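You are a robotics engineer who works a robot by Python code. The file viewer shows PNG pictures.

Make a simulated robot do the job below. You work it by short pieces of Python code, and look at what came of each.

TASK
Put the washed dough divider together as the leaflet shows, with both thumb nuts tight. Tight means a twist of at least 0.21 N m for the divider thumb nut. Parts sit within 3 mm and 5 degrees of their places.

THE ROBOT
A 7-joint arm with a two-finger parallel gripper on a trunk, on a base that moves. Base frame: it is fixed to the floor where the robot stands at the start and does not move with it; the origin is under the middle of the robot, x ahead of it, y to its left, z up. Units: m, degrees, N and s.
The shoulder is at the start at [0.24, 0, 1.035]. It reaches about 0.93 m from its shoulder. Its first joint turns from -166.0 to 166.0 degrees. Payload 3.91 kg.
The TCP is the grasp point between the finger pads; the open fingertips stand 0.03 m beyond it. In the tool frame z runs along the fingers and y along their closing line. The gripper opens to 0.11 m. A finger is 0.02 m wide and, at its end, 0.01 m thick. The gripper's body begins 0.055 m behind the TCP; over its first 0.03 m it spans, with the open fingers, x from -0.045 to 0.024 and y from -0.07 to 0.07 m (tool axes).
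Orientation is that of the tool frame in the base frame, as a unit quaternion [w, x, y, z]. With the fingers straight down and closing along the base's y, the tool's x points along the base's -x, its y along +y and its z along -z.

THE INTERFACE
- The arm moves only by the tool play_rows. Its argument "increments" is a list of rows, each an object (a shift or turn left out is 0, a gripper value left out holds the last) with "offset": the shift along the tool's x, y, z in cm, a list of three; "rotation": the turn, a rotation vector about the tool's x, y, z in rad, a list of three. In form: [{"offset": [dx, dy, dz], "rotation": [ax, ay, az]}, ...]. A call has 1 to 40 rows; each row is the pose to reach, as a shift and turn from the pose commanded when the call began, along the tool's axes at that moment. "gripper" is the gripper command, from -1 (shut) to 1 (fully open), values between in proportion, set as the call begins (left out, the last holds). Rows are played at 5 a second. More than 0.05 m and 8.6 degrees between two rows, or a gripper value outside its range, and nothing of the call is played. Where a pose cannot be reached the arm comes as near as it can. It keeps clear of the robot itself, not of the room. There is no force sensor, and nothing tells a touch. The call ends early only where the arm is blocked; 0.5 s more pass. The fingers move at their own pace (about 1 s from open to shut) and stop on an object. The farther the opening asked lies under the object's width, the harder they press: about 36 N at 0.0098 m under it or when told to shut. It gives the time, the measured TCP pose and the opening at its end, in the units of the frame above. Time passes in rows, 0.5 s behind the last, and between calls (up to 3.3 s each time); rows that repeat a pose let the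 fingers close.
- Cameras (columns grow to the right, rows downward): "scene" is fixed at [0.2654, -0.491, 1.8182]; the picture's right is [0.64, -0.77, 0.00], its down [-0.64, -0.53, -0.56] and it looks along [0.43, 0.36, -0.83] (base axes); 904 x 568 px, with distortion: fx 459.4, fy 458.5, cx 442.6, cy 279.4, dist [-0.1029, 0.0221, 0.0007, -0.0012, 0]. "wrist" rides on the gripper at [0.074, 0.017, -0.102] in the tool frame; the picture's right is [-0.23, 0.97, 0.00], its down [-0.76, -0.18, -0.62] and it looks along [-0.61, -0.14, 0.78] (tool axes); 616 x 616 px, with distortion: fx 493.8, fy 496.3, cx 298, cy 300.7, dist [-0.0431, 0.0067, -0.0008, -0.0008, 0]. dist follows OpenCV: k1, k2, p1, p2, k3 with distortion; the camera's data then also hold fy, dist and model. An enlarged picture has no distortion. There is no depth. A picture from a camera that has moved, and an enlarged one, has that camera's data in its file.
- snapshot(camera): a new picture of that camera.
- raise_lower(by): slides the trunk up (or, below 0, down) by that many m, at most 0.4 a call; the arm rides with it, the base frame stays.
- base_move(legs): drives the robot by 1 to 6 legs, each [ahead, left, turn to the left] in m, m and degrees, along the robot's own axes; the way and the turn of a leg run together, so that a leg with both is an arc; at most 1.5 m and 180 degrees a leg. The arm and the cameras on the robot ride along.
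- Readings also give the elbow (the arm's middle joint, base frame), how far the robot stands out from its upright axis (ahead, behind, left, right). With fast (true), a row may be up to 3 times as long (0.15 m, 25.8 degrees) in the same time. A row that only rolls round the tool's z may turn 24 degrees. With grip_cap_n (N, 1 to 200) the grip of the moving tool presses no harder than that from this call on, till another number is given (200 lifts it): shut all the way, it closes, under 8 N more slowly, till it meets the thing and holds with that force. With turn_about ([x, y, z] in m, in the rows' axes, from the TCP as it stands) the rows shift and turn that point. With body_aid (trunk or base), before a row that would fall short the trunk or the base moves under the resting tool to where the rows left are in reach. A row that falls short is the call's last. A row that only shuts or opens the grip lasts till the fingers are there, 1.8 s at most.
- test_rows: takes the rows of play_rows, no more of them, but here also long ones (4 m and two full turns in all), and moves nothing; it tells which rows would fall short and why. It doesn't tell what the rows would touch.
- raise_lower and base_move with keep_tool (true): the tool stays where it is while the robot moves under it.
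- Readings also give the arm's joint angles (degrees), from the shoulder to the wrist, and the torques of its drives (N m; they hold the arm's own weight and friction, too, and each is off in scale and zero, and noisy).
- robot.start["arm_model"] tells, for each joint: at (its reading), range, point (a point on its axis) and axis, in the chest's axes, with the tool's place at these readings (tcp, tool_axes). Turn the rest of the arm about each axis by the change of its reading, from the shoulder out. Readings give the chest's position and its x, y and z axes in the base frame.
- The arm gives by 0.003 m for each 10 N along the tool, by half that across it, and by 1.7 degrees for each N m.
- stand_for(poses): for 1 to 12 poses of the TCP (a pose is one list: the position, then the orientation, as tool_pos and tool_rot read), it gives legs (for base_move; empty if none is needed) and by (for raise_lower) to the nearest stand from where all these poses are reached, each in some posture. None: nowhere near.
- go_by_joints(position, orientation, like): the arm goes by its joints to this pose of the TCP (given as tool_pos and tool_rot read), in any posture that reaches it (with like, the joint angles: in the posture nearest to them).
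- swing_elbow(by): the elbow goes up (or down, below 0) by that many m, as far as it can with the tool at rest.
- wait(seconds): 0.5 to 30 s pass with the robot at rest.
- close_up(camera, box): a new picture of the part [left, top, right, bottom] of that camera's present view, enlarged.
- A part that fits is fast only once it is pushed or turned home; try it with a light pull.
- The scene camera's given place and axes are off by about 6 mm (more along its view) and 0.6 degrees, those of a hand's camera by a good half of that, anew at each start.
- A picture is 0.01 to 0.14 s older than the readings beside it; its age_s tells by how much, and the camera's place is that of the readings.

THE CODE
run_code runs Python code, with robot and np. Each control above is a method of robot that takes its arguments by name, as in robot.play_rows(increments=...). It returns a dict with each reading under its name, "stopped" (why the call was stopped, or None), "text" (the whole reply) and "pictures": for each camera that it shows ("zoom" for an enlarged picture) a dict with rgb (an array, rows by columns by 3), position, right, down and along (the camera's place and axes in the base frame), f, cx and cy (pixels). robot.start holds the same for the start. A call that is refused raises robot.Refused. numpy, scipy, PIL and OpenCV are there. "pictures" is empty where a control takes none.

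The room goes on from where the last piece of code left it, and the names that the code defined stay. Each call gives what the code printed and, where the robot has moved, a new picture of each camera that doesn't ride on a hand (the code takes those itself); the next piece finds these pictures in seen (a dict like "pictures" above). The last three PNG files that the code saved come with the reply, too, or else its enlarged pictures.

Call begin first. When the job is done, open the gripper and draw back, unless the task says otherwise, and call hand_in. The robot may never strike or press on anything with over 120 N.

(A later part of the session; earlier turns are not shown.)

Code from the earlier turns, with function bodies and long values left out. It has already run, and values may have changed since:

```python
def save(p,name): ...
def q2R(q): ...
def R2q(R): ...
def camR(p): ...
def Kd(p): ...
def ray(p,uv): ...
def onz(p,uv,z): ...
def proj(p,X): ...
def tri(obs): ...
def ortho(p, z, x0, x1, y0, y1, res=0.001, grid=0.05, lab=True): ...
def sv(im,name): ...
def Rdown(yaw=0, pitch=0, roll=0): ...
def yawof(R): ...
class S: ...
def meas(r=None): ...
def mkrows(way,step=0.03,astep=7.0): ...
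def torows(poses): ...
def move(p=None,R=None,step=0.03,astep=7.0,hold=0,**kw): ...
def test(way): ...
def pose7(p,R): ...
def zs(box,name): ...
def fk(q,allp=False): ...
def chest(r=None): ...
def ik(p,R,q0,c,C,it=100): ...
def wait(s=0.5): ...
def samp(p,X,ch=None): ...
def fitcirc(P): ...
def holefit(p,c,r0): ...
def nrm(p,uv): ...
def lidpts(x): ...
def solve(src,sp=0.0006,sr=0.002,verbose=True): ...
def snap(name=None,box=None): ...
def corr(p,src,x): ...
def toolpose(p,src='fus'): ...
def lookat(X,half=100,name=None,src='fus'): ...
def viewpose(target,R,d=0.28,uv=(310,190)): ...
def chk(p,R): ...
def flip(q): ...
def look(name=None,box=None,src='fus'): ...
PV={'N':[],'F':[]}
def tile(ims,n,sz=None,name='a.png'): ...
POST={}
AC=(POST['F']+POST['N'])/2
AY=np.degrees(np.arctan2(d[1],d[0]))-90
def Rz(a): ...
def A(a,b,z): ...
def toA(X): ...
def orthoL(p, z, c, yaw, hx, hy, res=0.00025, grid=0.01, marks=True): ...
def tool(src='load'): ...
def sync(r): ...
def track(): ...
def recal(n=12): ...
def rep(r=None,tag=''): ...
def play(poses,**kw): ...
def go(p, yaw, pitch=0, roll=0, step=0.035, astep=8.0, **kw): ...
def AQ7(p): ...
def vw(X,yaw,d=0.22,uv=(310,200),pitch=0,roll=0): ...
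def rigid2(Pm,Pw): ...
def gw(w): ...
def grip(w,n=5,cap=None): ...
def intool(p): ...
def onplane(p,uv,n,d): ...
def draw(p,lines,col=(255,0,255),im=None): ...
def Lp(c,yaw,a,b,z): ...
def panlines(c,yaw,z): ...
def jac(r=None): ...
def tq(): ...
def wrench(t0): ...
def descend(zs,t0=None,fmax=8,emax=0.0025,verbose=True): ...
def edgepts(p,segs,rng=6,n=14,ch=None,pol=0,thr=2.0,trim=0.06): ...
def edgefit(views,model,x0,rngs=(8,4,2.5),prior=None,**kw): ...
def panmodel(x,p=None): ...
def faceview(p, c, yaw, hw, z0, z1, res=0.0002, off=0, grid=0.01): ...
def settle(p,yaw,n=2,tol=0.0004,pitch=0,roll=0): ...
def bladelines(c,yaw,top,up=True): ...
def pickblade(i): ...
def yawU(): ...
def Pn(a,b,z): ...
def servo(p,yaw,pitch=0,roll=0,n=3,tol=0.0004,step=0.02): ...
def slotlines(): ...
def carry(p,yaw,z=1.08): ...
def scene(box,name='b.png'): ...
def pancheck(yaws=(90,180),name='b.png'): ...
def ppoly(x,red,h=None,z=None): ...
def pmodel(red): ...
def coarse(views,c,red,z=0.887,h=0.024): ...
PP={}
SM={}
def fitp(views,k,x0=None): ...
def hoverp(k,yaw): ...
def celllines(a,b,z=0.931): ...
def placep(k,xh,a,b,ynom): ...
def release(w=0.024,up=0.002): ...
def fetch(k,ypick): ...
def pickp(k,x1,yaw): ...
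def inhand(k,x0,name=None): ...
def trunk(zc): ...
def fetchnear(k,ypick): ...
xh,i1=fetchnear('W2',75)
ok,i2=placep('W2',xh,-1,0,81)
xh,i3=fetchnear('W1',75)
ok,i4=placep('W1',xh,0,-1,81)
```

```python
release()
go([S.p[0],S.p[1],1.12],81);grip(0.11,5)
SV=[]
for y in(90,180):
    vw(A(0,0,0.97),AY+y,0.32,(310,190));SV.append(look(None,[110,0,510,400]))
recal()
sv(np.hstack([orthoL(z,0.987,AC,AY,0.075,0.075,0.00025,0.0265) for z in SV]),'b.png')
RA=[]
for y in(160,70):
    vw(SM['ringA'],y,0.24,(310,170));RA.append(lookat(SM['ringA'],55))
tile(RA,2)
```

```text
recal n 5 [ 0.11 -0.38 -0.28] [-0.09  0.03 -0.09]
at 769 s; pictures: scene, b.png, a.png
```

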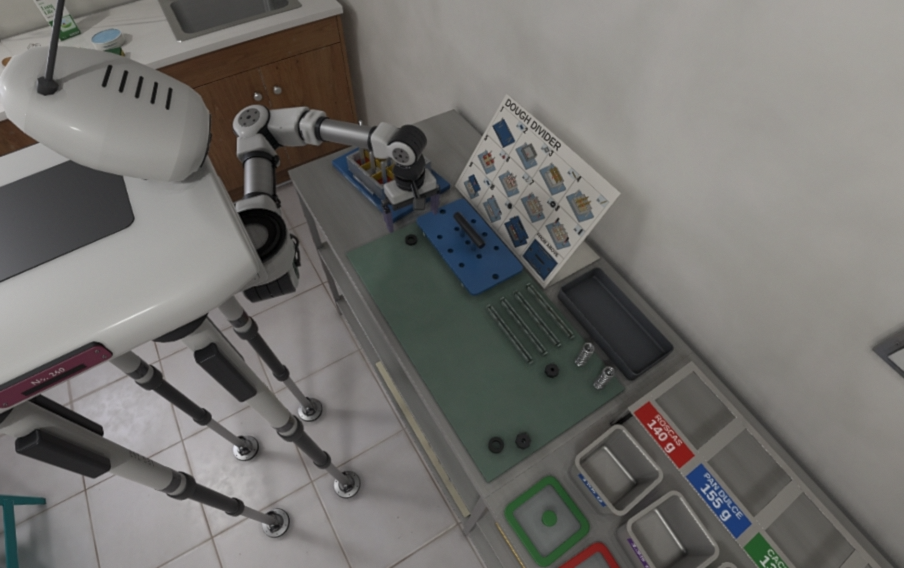

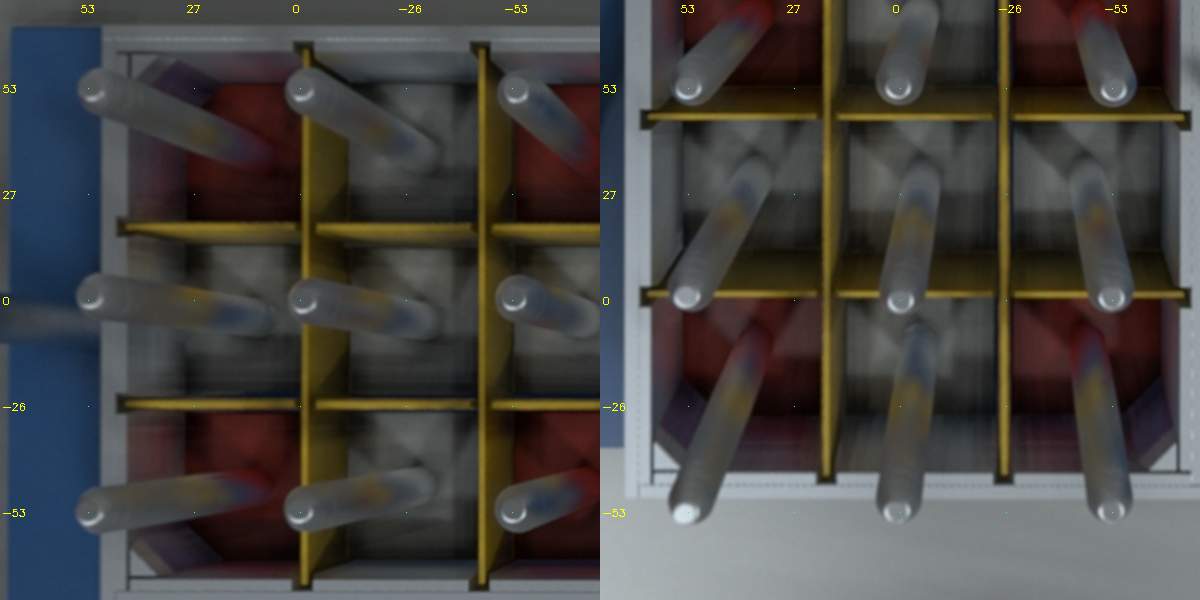

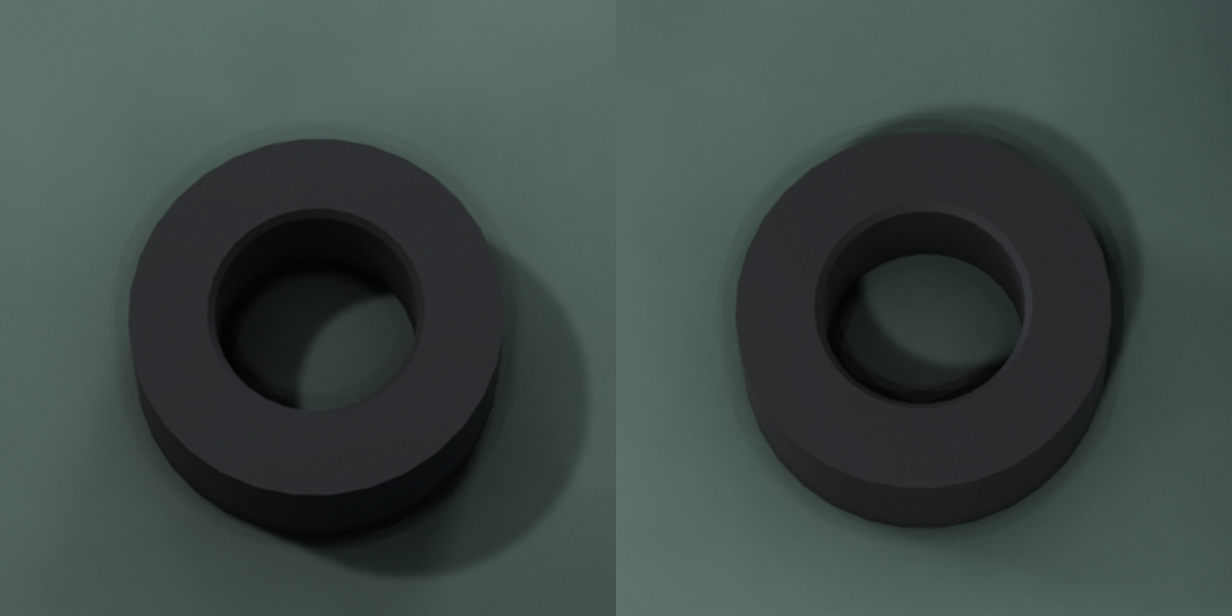

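```python
def circ(c,r,z=None,n=24,a0=0,a1=360):
    return [np.array([c[0]+r*np.cos(a),c[1]+r*np.sin(a),c[2] if z is None else z]) for a in np.radians(np.linspace(a0,a1,n+1))]
def segs(P): return [(P[i],P[i+1]) for i in range(len(P)-1)]
def ringmodel(x,p):
    h=np.degrees(np.arctan2(p['along'][1],p['along'][0]))
    return segs(circ(x,x[3],None,14,h-85,h+85))+segs(circ(x,x[3],x[4],10,h+115,h+245))
X,e=tri([(RA[0],(316,310)),(RA[1],(923-616,303))]);print(X,e)
xr,e=edgefit(RA,ringmodel,[X[0],X[1],X[2],0.016,0.867],rngs=(14,6,3),n=3,ch=[-0.3,1,0],thr=1);print(xr,e)
print('ID',np.linalg.norm(onz(RA[0],(216,310),xr[2])-onz(RA[0],(416,310),xr[2])),'post dia',np.linalg.norm(onz(PV['F'][0],(197,345),0.972)-onz(PV['F'][0],(399,345),0.972)))
tile([draw(p,[list(s) for s in ringmodel(xr,p)]) for p in RA],2,400)
TH=-28
def ringtool(c,zbot,yaw):
    R=Rdown(yaw,TH);return np.array([c[0],c[1],zbot+0.0036])-R@np.array([-0.005,0,0.03])
for c,zb,y in[(xr,0.867,0),(POST['F'],0.883,81),(POST['F'],1.0,81),(POST['N'],0.883,261),(POST['N'],1.0,261),(SM['ringB'],0.867,137)]:
    p_=ringtool(c,zb,y);q0=list(S.last['joint angles']);q0[6]=AQ7(p_)-y;q,e=ik(p_,Rdown(y,TH),q0,*chest());print(p_,y,np.round(q),round(e,4))
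```

```text
[0.7941 0.0635 0.8779] [array([ 1.6, -2. ]), array([1.8, 1.8])]
[0.7944 0.0636 0.8771 0.0165 0.87  ] (125, 0.85)
ID 0.017049821883166817 post dia 0.015613301806309123
[0.804  0.0636 0.8994] 0 [-68.  96.  98. 109.  63.  96. 124.] 0.0
[0.9573 0.4147 0.9154] 81 [-77.  91.  93.  44.  61.  99. 113.] 0.0
[0.9573 0.4147 1.0324] 81 [-75. 101.  93.  39.  55. 108. 111.] 0.0
[0.9157 0.1485 0.9154] 261 [ -66.  104.  101.  109.   99.   96. -139.] 0.0
[0.9157 0.1485 1.0324] 261 [ -68.  113.   91.  106.   88.  103. -133.] 0.0
[ 0.5076 -0.4222  0.8994] 137 [  14.   98.   99.  116.  114.   86. -107.] 0.0
at 769 s; pictures: a.png
```

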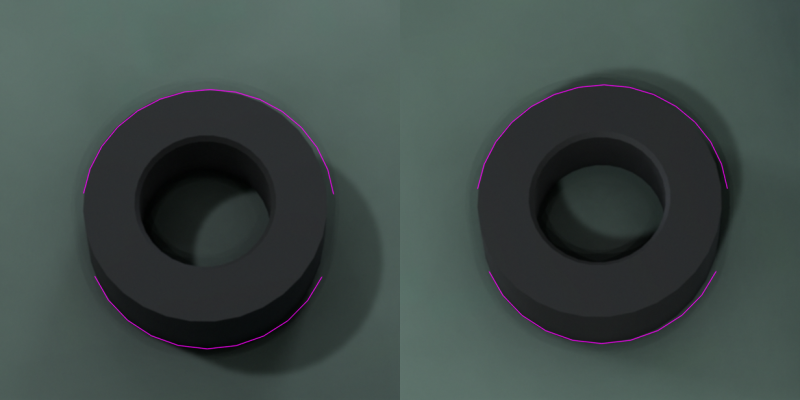

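```python
RAc=np.array([0.7941,0.0635,0.8777]);MAT=0.8675
def ringtool(c,zbot,yaw):
    R=Rdown(yaw,TH);return np.array([c[0],c[1],zbot+0.004])-R@np.array([-0.005,0,0.03])
def ringlines(c,ztop): return [circ(c,0.016,ztop),circ(c,0.0085,ztop)]
g=ringtool(RAc,MAT,0)
go([S.p[0],S.p[1],1.05],70);go(g+[0,0,0.14],0,TH);grip(0.044,5);go(g+[0,0,0.04],0,TH);wait();track();recal()
servo(g+[0,0,0.015],0,TH);p=look(None,[200,130,440,370]);sv(draw(p,ringlines(RAc,RAc[2])),'a.png');scene([370,170,490,280]);
```

```text
recal n 8 [-0.08  0.22  0.03] [ 0.05 -0.   -0.03]
servo 2 err [-0.9 -1.  -0.8] [-0.01 -0.01 -0.43]
at 781 s; pictures: scene, a.png, b.png
```

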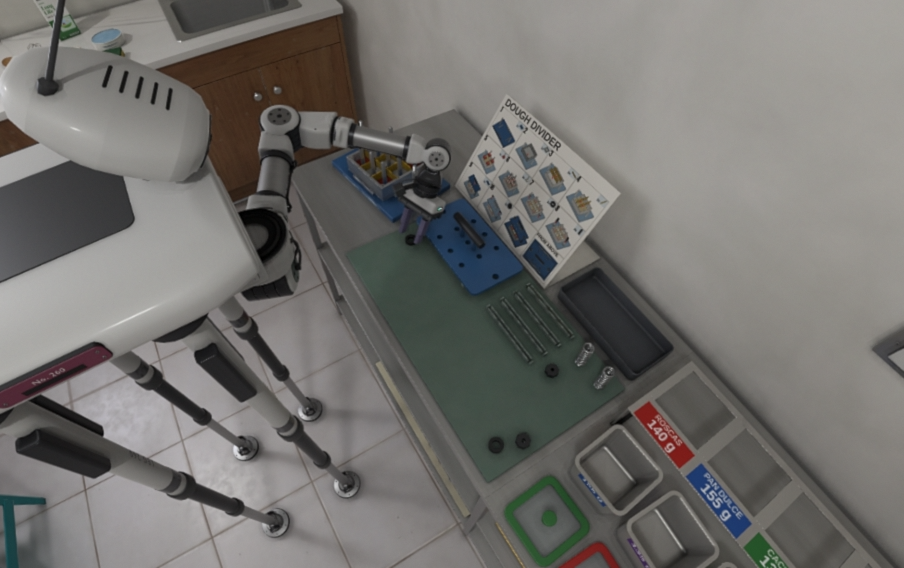

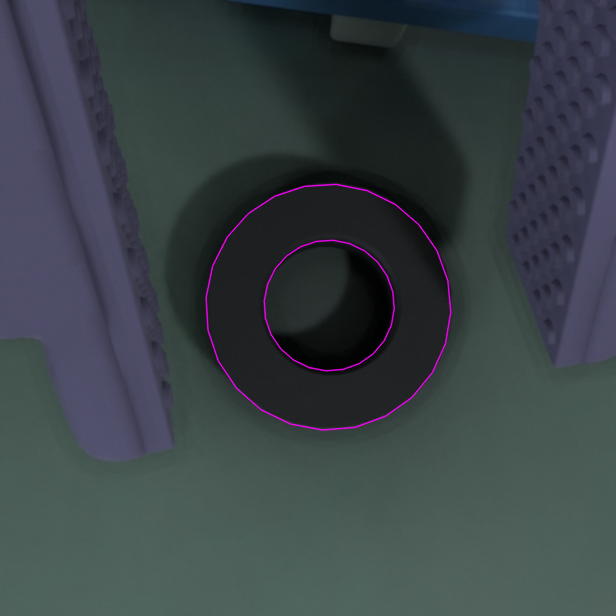

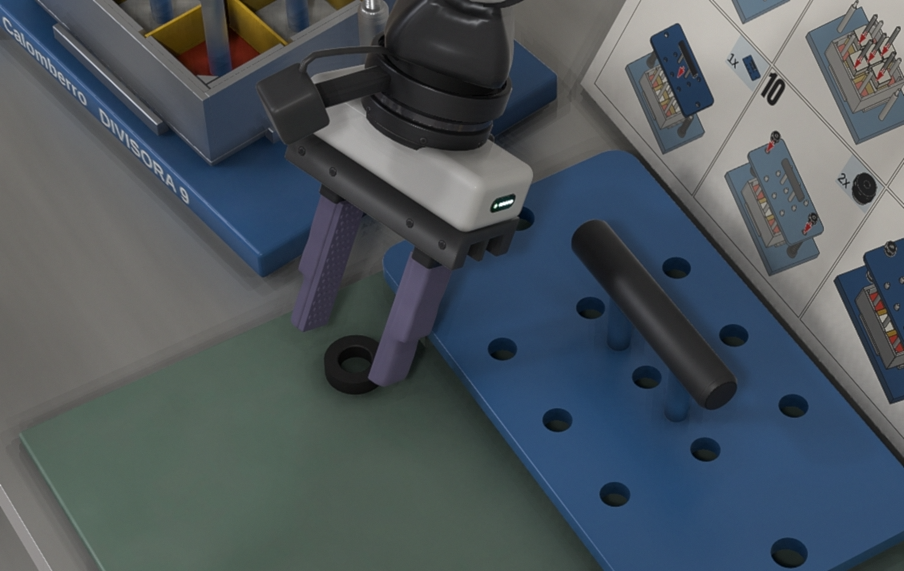

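```python
t,R=tool();t0=tq();move(S.p+(g-t),step=0.004);wait();rep();print(wrench(t0)[:3],(tool()[0]-g)*1000)
print(grip(0,7));pa=look(None,[200,130,440,370],'load')
move(S.p+[0,0,0.01],step=0.004);move(S.p+[0,0,0.09],step=0.02);wait();rep();pb=look(None,[200,130,440,370],'load')
def carryL(L,T1,T2): return [[T2[0]+T2[1]@T1[1].T@(x-T1[0]) for x in l] for l in L]
L=ringlines(RAc,RAc[2]);tile([draw(pa,L),draw(pb,carryL(L,pa['T'],pb['T']))],2)
print(pa['T'][1].T@(RAc-pa['T'][0]))
```

```text
t=782 [0.8045 0.0643 0.9015] err [0.1 0.2 0.4] rerr [ 0.03 -0.03 -0.09] yaw -0.4 w 0.0436 q [-68, 98, 99, 109, 62, 94, 125] 
[ 1.7563 -0.6771 -0.0636] [0.7494 0.767  1.2026]
0.0306
 t=787 [0.805  0.0641 1.0018] err [0.6 0.1 0.6] rerr [ 0.02 -0.03 -0.1 ] yaw -0.4 w 0.0306 q [-69, 106, 90, 108, 52, 102, 124] 
[-0.0022 -0.0007  0.0261]
at 787 s; pictures: scene, a.png
```

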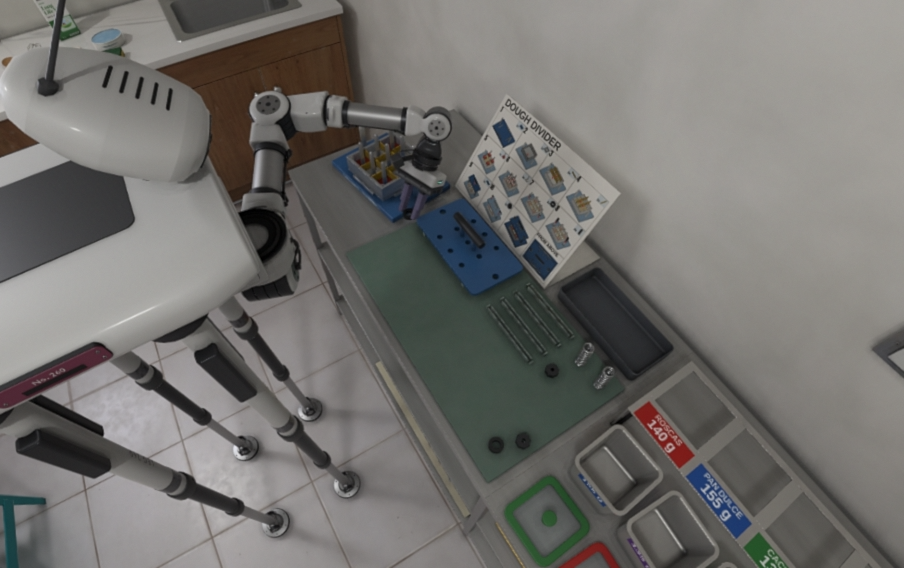

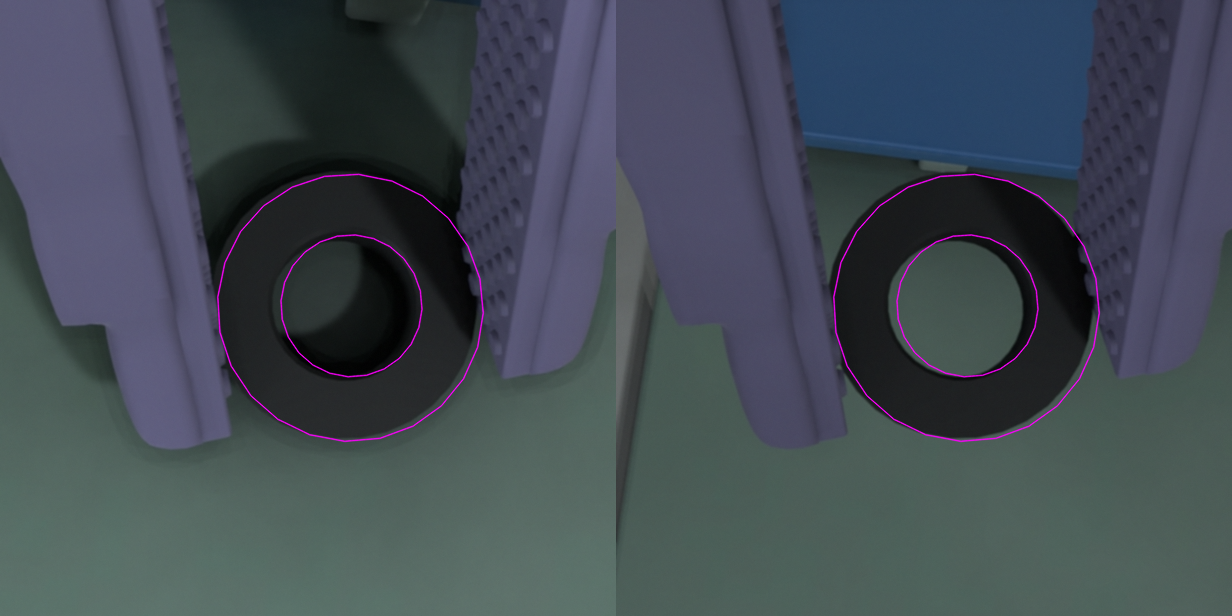

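```python
RH=np.array([-0.0022,0.0,0.0261])
def ringat(post,zbot,yaw): return np.array([post[0],post[1],zbot+0.010])-Rdown(yaw,TH)@RH
def postlines(P): return [circ(P,0.003,0.9943),circ(P,0.008,0.972)]
def heldring(p):
    t,R=p['T'];c=t+R@RH;return ringlines(c,c[2])+[circ(c,0.0085,c[2]-0.01)]
YF=AY+90
go([S.p[0],S.p[1],1.07],0,TH);tg=ringat(POST['F'],1.0,YF);go([tg[0],tg[1],1.07],YF,TH);wait();track()
servo(tg,YF,TH,step=0.01);rep()
p=look(None,[230,160,410,340],'load');sv(draw(p,postlines(POST['F']),(0,255,0),draw(p,heldring(p))),'a.png');scene([310,60,430,190]);
```

```text
servo 2 err [ 0.2  0.6 -0.9] [ 0.2   0.2  -0.21]
 t=796 [0.9575 0.4159 1.0332] err [ 1.   0.4 -0.9] rerr [ 0.14  0.04 -0.41] yaw 80.9 w 0.0306 q [-75, 102, 97, 41, 51, 107, 112]
at 796 s; pictures: scene, a.png, b.png
```

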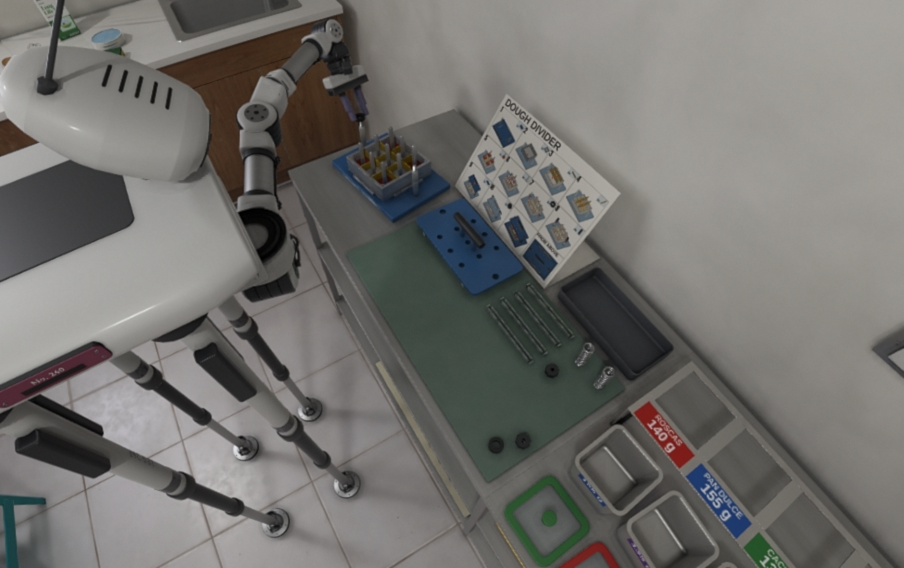

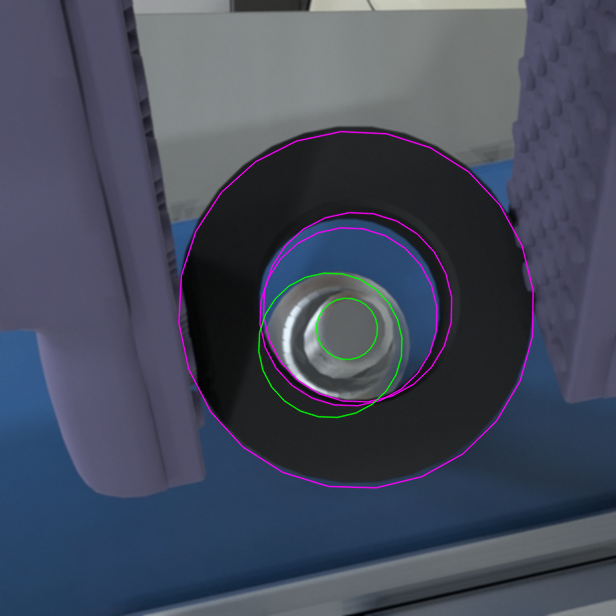

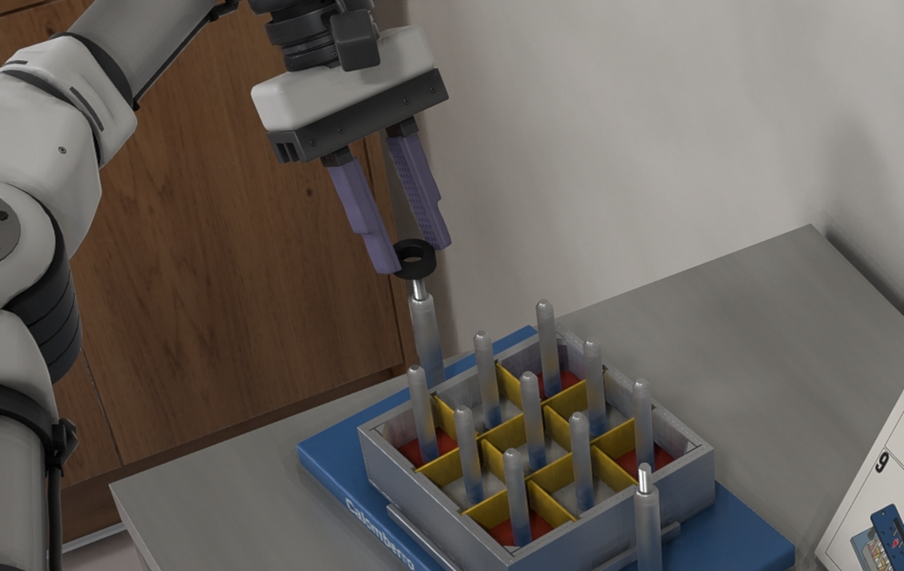

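```python
t,R=p['T'];zt=(t+R@RH)[2]
a=onz(p,(353,329),0.9943);b=onz(p,(357,305),zt);print(a,b,(a-b)*1000,(a-POST['F'])*1000)
d=a-b;d[2]=0;move(S.p+d-[0,0,0.018],step=0.005);wait();rep()
p=look(None,[230,160,410,340],'load');im1=draw(p,postlines(POST['F']),(0,255,0),draw(p,heldring(p)))
z0=S.p[2]
hit=descend([z0-d for d in(0.004,0.007,0.009,0.011,0.014,0.018,0.025,0.035,0.05)],fmax=4,emax=0.002)
p=look(None,None,'load');tile([im1,p],2);scene([320,80,420,180]);print(hit)
```

```text
[0.9563 0.4048 0.9943] [0.9558 0.4061 1.0092] [  0.5119  -1.2281 -14.874 ] [ 0.5693 -0.2853 -0.0981]
 t=797 [0.9571 0.4148 1.0167] err [0.1 0.5 0.6] rerr [ 0.1  -0.07 -0.27] yaw 81.1 w 0.0306 q [-76, 101, 97, 43, 52, 105, 111] 
z 1.0121 err [ 0.5  0.4 -0.4] rerr [ 0.1  -0.04 -0.26] F [8.3 5.5 1.5] M [-0.89  1.6  -0.66] w 0.0306
z 1.0091 err [ 0.3  0.7 -0.4] rerr [ 0.1   0.01 -0.26] F [8.5 5.6 1.5] M [-0.82  1.67 -0.77] w 0.0306
z 1.0071 err [ 0.5  0.5 -0. ] rerr [ 0.12  0.01 -0.28] F [9.6 6.6 2.4] M [-1.01  1.87 -0.79] w 0.0306
z 1.0051 err [ 0.3  0.5 -0.7] rerr [ 0.1   0.01 -0.28] F [8.5 5.6 1.4] M [-0.87  1.65 -0.68] w 0.0306
z 1.0021 err [-0.3  0.5 -0.8] rerr [ 0.12 -0.01 -0.3 ] F [4.4 2.9 0.8] M [-0.46  0.98 -0.39] w 0.0306
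z 0.9981 err [ 0.4  0.2 -0.8] rerr [ 0.19 -0.05 -0.38] F [7.  4.4 0.9] M [-0.69  1.39 -0.62] w 0.0306
z 0.9911 err [ 0.4  0.4 -0.2] rerr [ 0.2  -0.06 -0.33] F [4.7 3.7 1.9] M [-0.5   0.99 -0.38] w 0.0306
z 0.9811 err [0.1 0.2 0.3] rerr [0.05 0.02 0.17] F [6.1 4.2 0.8] M [-0.66  1.28 -0.55] w 0.0306
z 0.9661 err [0.1 0.2 0.3] rerr [ 0.14 -0.04  0.17] F [-1.  -0.4  0.1] M [ 0.06 -0.22  0.14] w 0.0304
False
at 803 s; pictures: scene, a.png, b.png
```

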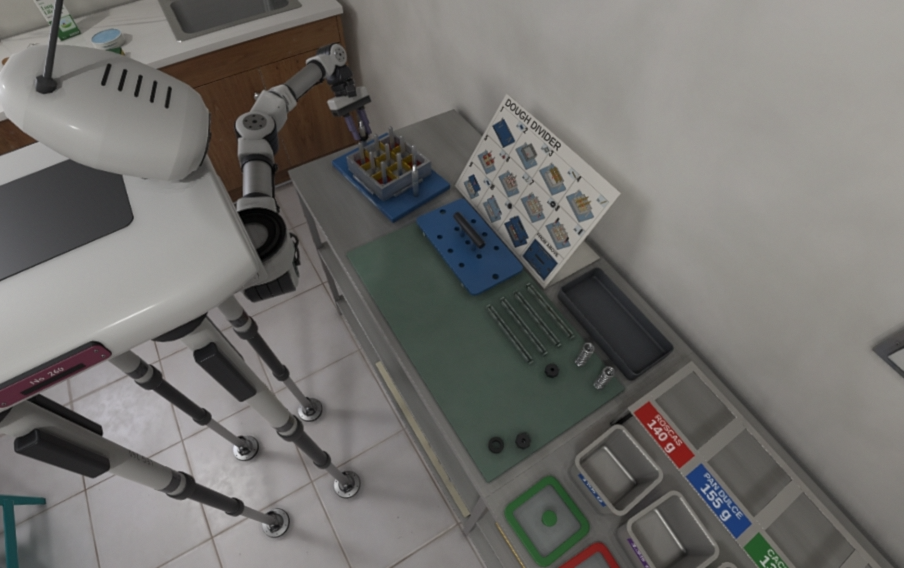

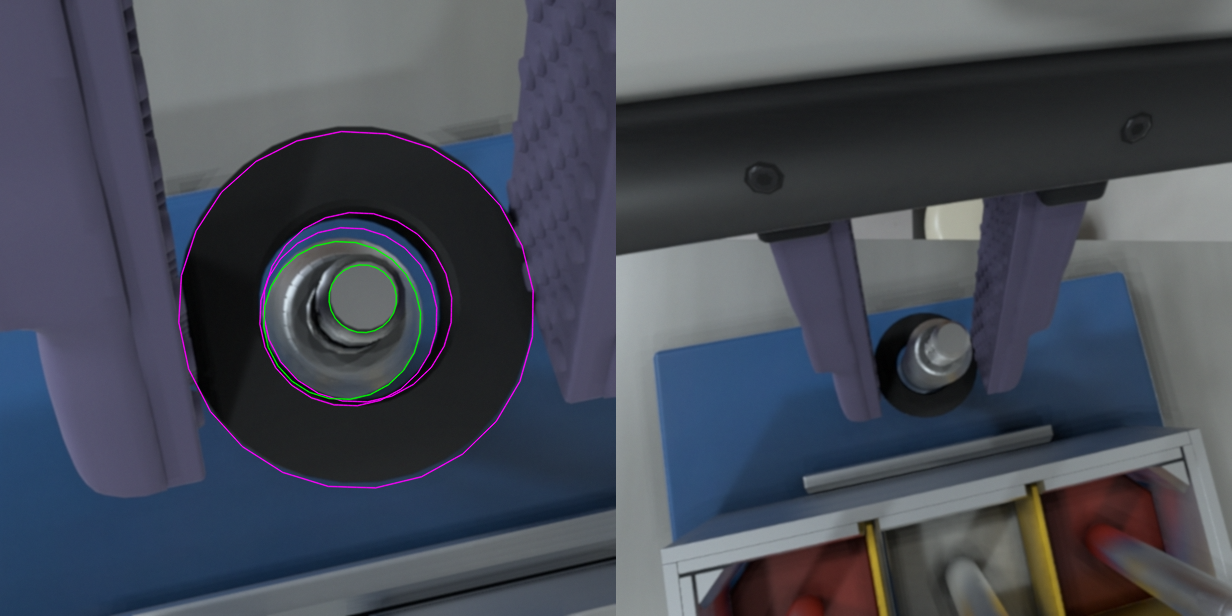

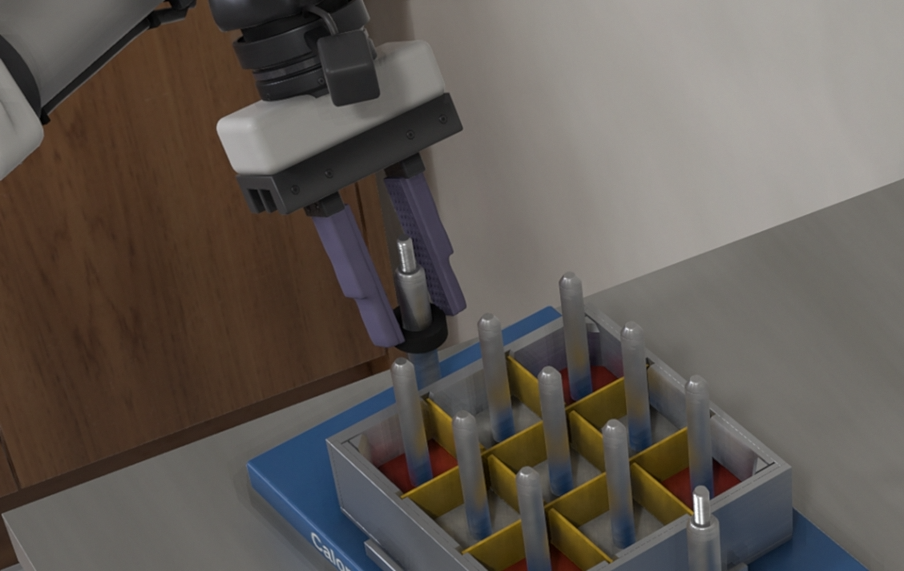

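```python
hit=descend([0.955,0.945,0.936],fmax=4,emax=0.002);p1=look(None,None,'load')
if not hit: hit=descend([0.928,0.923,0.920,0.918,0.9165,0.915],fmax=4,emax=0.0018)
p2=look(None,None,'load');tile([p1,p2],2);scene([320,80,420,180]);print(hit)
```

```text
z 0.9550 err [ 0.1 -0.  -0.2] rerr [ 0.19 -0.01  0.14] F [10.7  7.1  0.9] M [-1.15  2.11 -0.94] w 0.0304
z 0.9450 err [0.  0.3 0.2] rerr [ 0.14 -0.03  0.15] F [4.8 3.3 1. ] M [-0.48  1.03 -0.46] w 0.0304
z 0.9360 err [-0.1  0.4 -0.4] rerr [0.1  0.05 0.15] F [8.1 4.8 0.6] M [-0.83  1.65 -0.71] w 0.0304
z 0.9280 err [ 0.2  0.5 -0.1] rerr [0.11 0.02 0.19] F [-2.6 -1.1 -0.3] M [ 0.18 -0.49  0.19] w 0.0304
z 0.9230 err [0.  0.5 0.9] rerr [0.2  0.05 0.19] F [-2.4 -1.1  0.5] M [ 0.27 -0.44  0.21] w 0.0304
z 0.9200 err [-0.4  0.2  1. ] rerr [ 0.16 -0.03  0.2 ] F [-4.1 -1.9 -0.1] M [ 0.39 -0.8   0.32] w 0.0304
z 0.9180 err [-0.2  0.4 -0.4] rerr [ 0.15 -0.05  0.24] F [-1.  -0.1 -0.4] M [ 0.08 -0.19  0.13] w 0.0304
z 0.9165 err [-0.5  0.3  1.2] rerr [ 0.15 -0.04  0.19] F [-2.7 -2.2  1.1] M [ 0.53 -0.53  0.23] w 0.0304
z 0.9150 err [-0.5  0.5  2.8] rerr [ 0.06 -0.11  0.25] F [-5.9 -3.4  3.9] M [ 0.72 -1.05  0.53] w 0.0304
True
at 809 s; pictures: scene, a.png, b.png
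```

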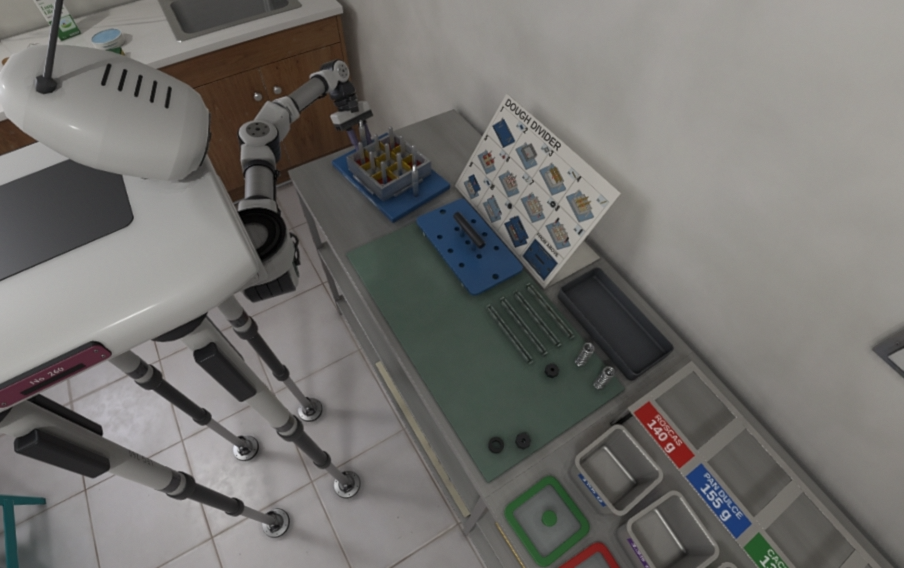

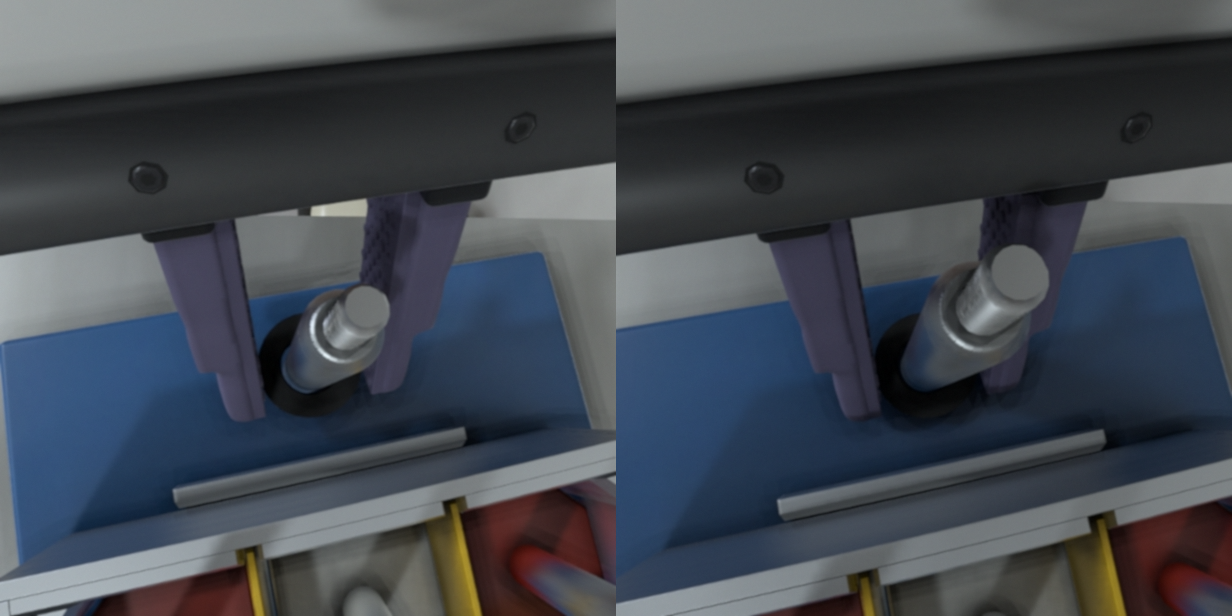

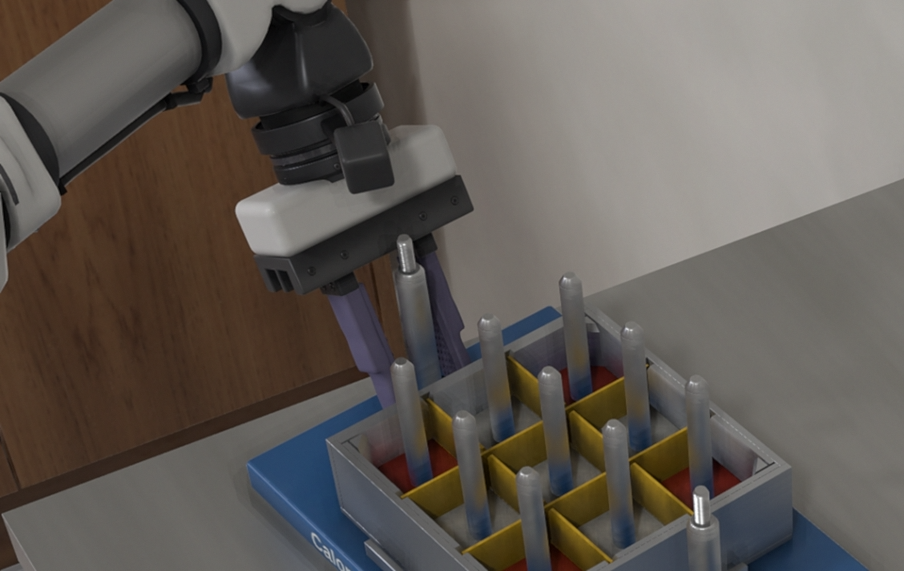

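```python
move(S.p+[0,0,0.003]);grip(0.044,6);move(S.p+[0,0,0.02],step=0.01);pz=look();move([S.p[0],S.p[1],1.07],step=0.02)
go([0.85,0.15,1.09],81,0);go([0.65,-0.25,1.07],81);grip(0.11,4)
RB=[]
for y in(50,137):
    vw(SM['ringB'],y,0.24,(310,170));RB.append(lookat(SM['ringB'],55))
tile(RB+[pz],3)
```

```text
at 827 s; pictures: scene, a.png
```

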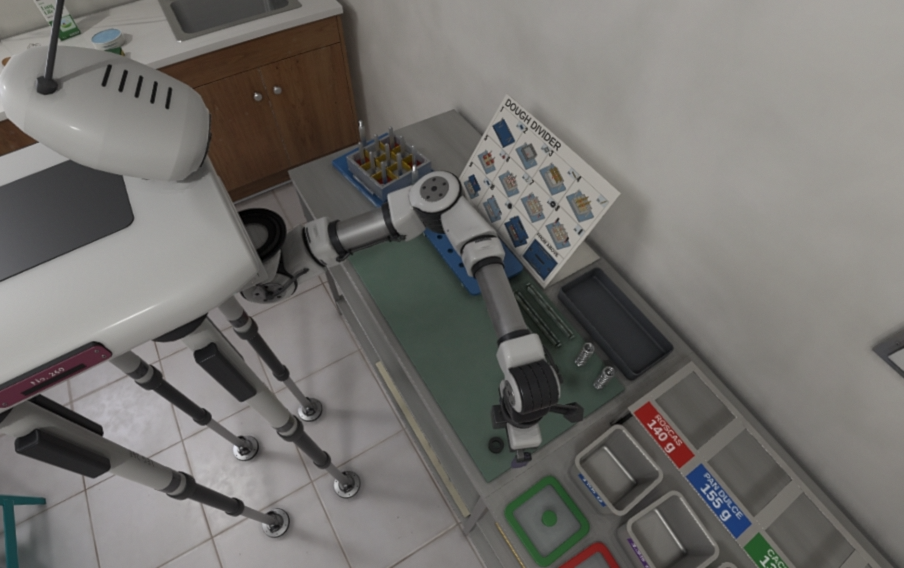

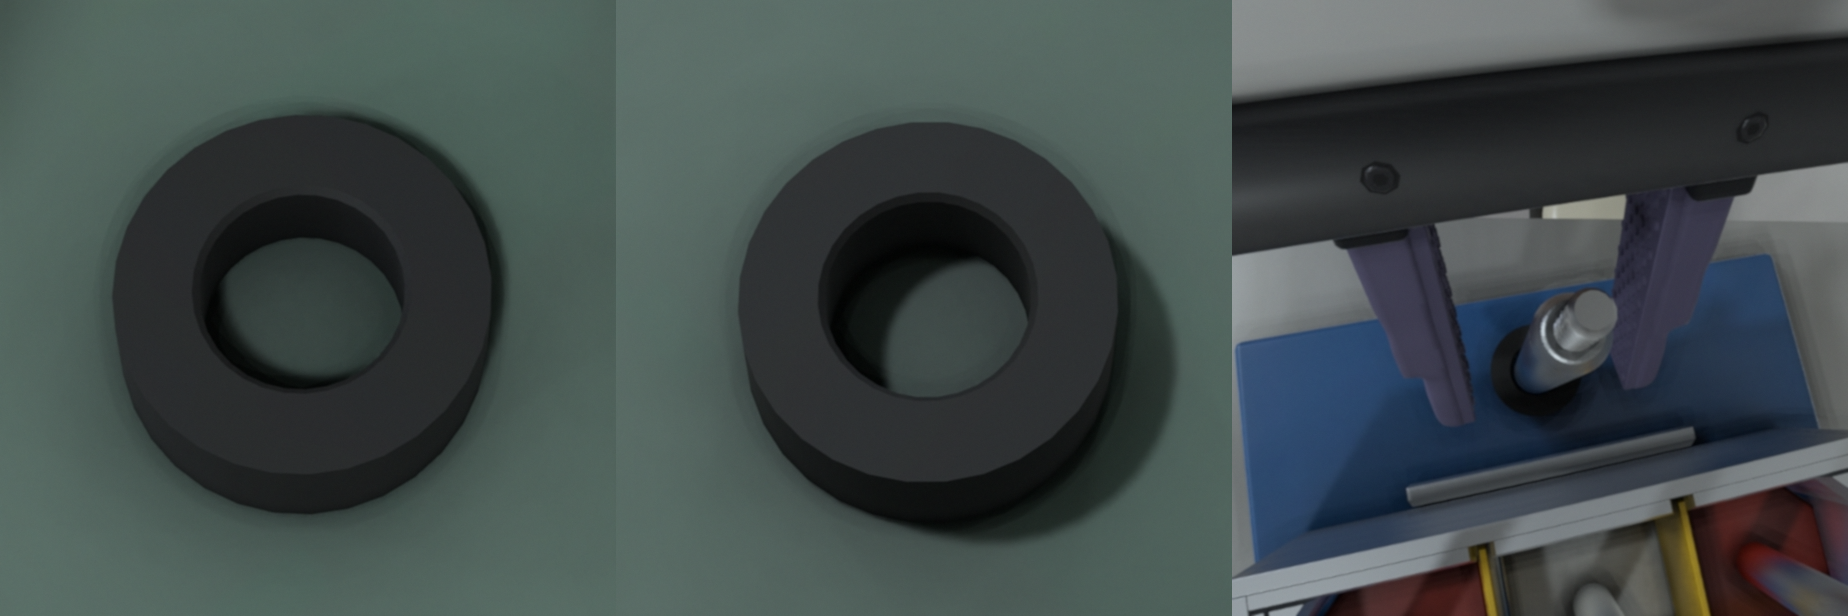

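```python
RBc,e=tri([(RB[0],(302,290)),(RB[1],(928-616,297))]);print(RBc,e)
RBc=np.mean([onz(RB[0],(302,290),0.8777),onz(RB[1],(312,297),0.8777)],0);print(RBc)
recal()
g=ringtool(RBc,MAT,137);grip(0.044,5)
go(g+[0,0,0.09],137,TH);go(g+[0,0,0.04],137,TH);wait();track()
servo(g+[0,0,0.015],137,TH);p0=look(None,[200,130,440,370])
t,R=tool();t0=tq();move(S.p+(g-t),step=0.004);wait();rep();print(wrench(t0)[:3],(tool()[0]-g)*1000)
print(grip(0,7));pa=look(None,[200,130,440,370],'load')
move(S.p+[0,0,0.01],step=0.004);move(S.p+[0,0,0.09],step=0.02);wait();rep();pb=look(None,[200,130,440,370],'load')
RH=pa['T'][1].T@(RBc-pa['T'][0]);print(RH);RH[1]=0
L=ringlines(RBc,RBc[2]);tile([draw(p0,L),draw(pa,L),draw(pb,heldring(pb))],3)
```

```text
[ 0.515  -0.4278  0.8754] [array([0.8, 0.9]), array([ 0.7, -0.9])]
[ 0.5149 -0.4286  0.8777]
recal n 11 [-0.03  0.12  0.73] [-0.05 -0.02 -0.01]
servo 2 err [-0.  -0.4  1. ] [ 0.12 -0.18 -0.01]
 t=838 [ 0.5076 -0.4216  0.8998] err [-0.7  0.5  0.6] rerr [ 0.22 -0.15  0.11] yaw 137.0 w 0.0441 q [15, 102, 101, 115, 111, 83, -108] 
[-0.0363 -0.9576 -0.7139] [-0.1872  0.3527 -0.488 ]
0.0295
 t=842 [ 0.508  -0.422   0.9995] err [-0.4  0.1  0.2] rerr [-0.11  0.23  0.1 ] yaw 137.0 w 0.0295 q [13, 109, 90, 114, 100, 87, -102] 
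[-0.0016 -0.0004  0.0244]
at 843 s; pictures: scene, a.png
```

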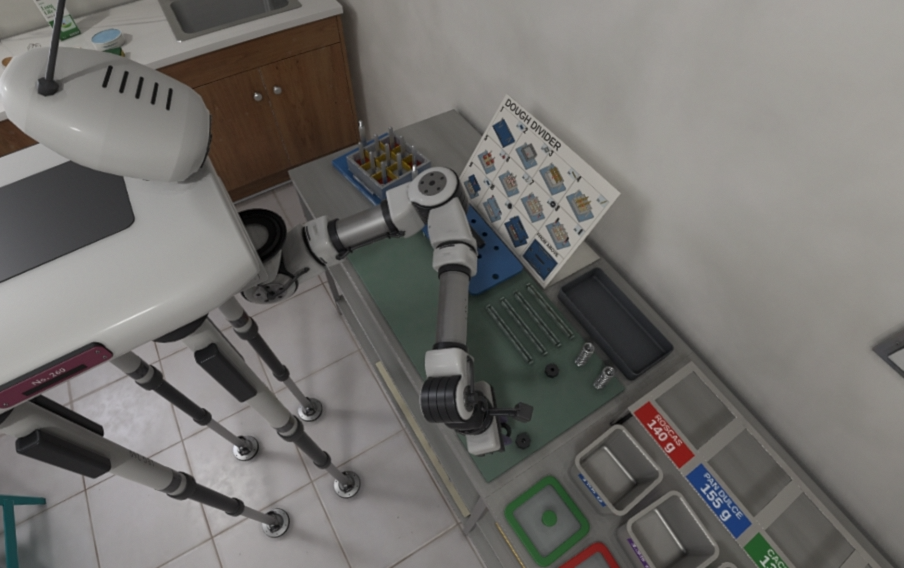

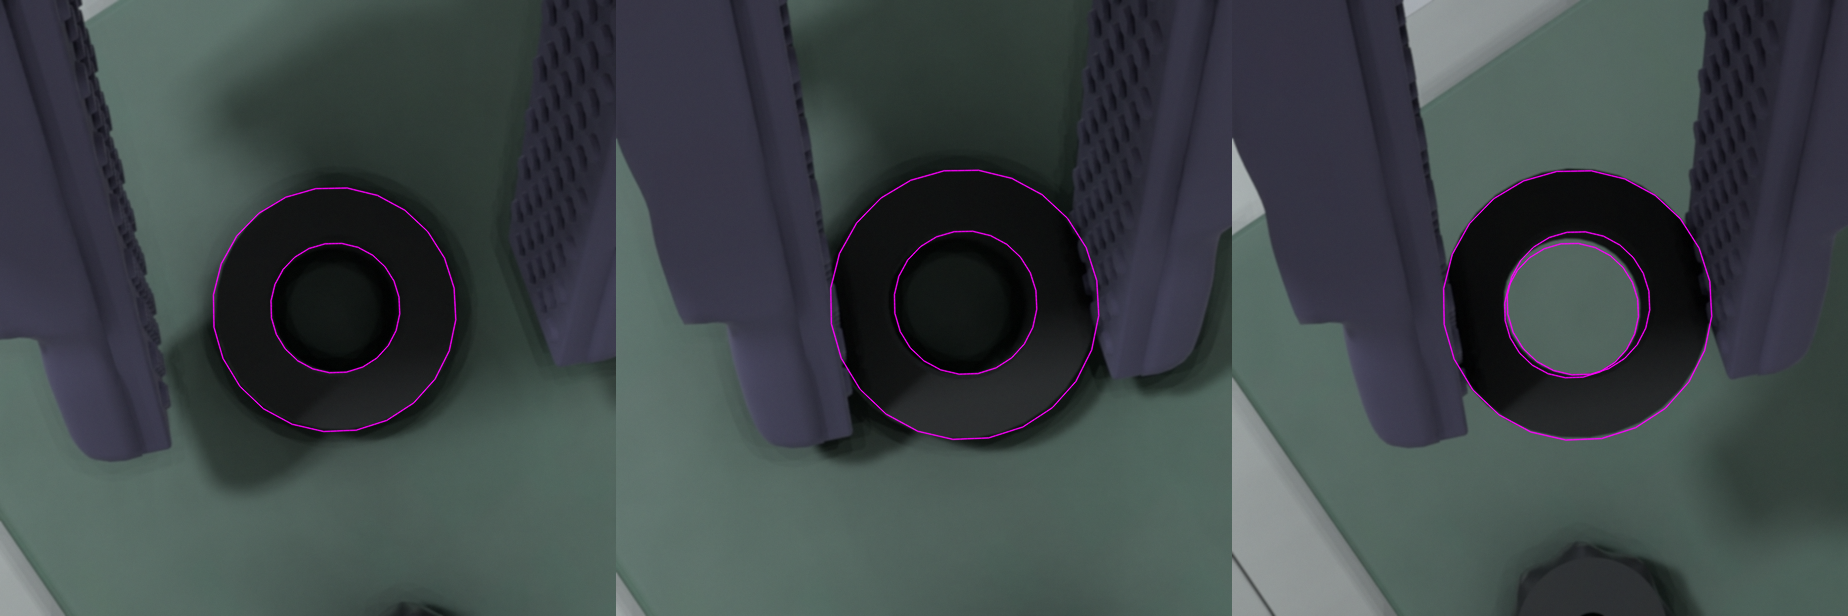

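```python
YN=AY+270
go([S.p[0],S.p[1],1.07],137,TH);go([0.72,-0.28,1.07],160,TH);go([0.86,-0.02,1.07],220,TH)
tg=ringat(POST['N'],1.0,YN);go([tg[0],tg[1],1.07],YN,TH);wait();track()
servo(tg,YN,TH,step=0.01);rep()
p=look(None,[230,160,410,340],'load');sv(draw(p,postlines(POST['N']),(0,255,0),draw(p,heldring(p))),'a.png');scene([360,110,490,240]);
```

```text
servo 2 err [ 0.3 -0.2  0.4] [ 0.16 -0.25  0.25]
 t=854 [0.9159 0.1479 1.0327] err [-0.5  0.3  0.4] rerr [ 0.04 -0.25  0.36] yaw -98.6 w 0.0295 q [-68, 111, 89, 106, 90, 105, -134]
at 854 s; pictures: scene, a.png, b.png
```

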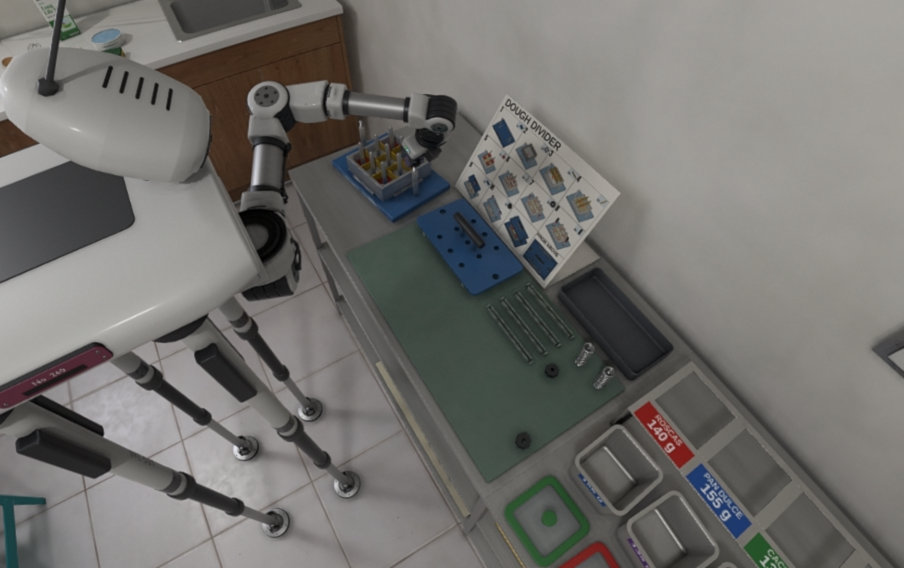

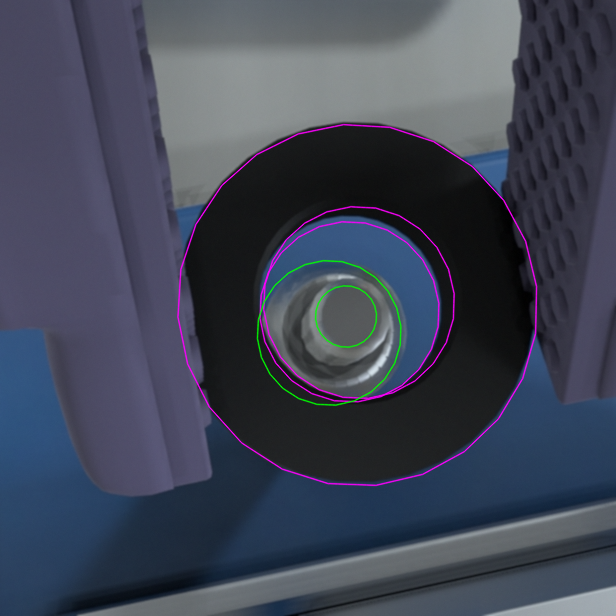

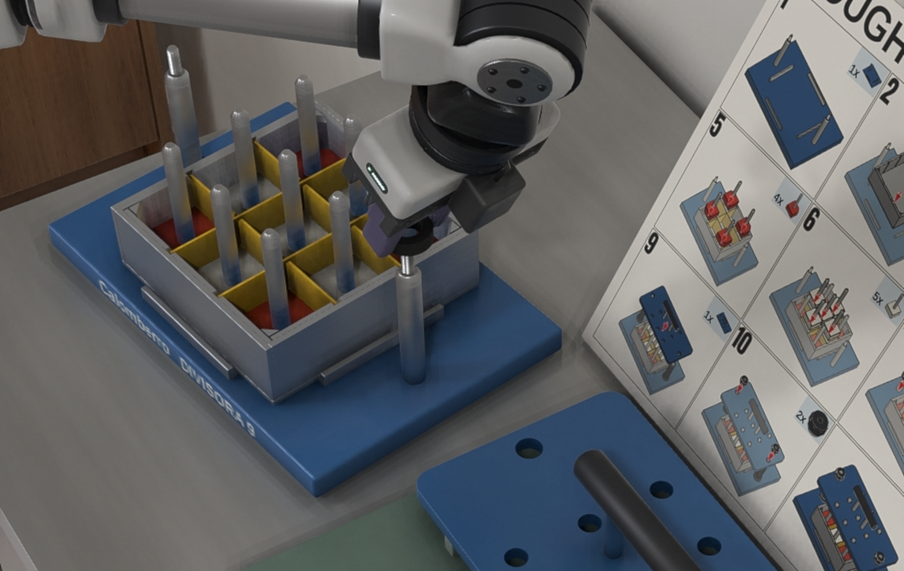

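```python
t,R=p['T'];zt=(t+R@RH)[2]
a=onz(p,(349,317),0.9943);b=onz(p,(356,302),zt);print(a,b,(a-b)*1000,(a-POST['N'])*1000)
d=a-b;d[2]=0;move(S.p+d-[0,0,0.018],step=0.005);wait();rep()
p=look(None,[230,160,410,340],'load');im1=draw(p,postlines(POST['N']),(0,255,0),draw(p,heldring(p)))
z0=S.p[2]
hit=descend([z0-d for d in(0.004,0.007,0.009,0.011,0.014,0.018,0.025,0.035,0.05,0.065,0.08)],fmax=4,emax=0.0022,verbose=False);print(hit,S.p[2])
if not hit: hit=descend([0.926,0.921,0.918,0.916,0.9145,0.913],fmax=4,emax=0.002)
p=look(None,None,'load');tile([im1,p],2);scene([360,110,490,240]);print(hit)
```

```text
[0.9169 0.1582 0.9943] [0.9176 0.1579 1.0105] [ -0.6833   0.3063 -16.1577] [-0.2771  0.2142  0.0836]
 t=856 [0.9152 0.1479 1.0143] err [-0.5  0.1  0. ] rerr [-0.08  0.01  0.02] yaw -99.0 w 0.0295 q [-68, 109, 90, 107, 91, 104, -135] 
False 0.9342552812561918
z 0.9260 err [-0.4  0.   0.7] rerr [-0.08 -0.08 -0.1 ] F [0.5 0.5 0.9] M [-0.16  0.1  -0.04] w 0.0295
z 0.9210 err [-0.5  0.2  0.3] rerr [-0.1  -0.04 -0.09] F [0.5 0.4 1. ] M [-0.11  0.12  0.04] w 0.0295
z 0.9180 err [-0.2 -0.1  0.7] rerr [-0.01 -0.02 -0.06] F [-1.   0.4  0.5] M [-0.11 -0.14 -0.13] w 0.0295
z 0.9160 err [-0.1  0.4  0.2] rerr [-0.02 -0.07 -0.05] F [ 0.9  1.  -0.1] M [-0.15  0.2   0.05] w 0.0295
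z 0.9145 err [0.1 0.8 1.2] rerr [-0.04 -0.09 -0.01] F [-1.4  1.   1.4] M [-0.07 -0.44 -0.17] w 0.0295
z 0.9130 err [-0.   0.5  2.4] rerr [ 0.08 -0.07 -0.01] F [-1.1  1.7  8.3] M [-0.33 -0.17 -0.25] w 0.0295
True
at 868 s; pictures: scene, a.png, b.png
```

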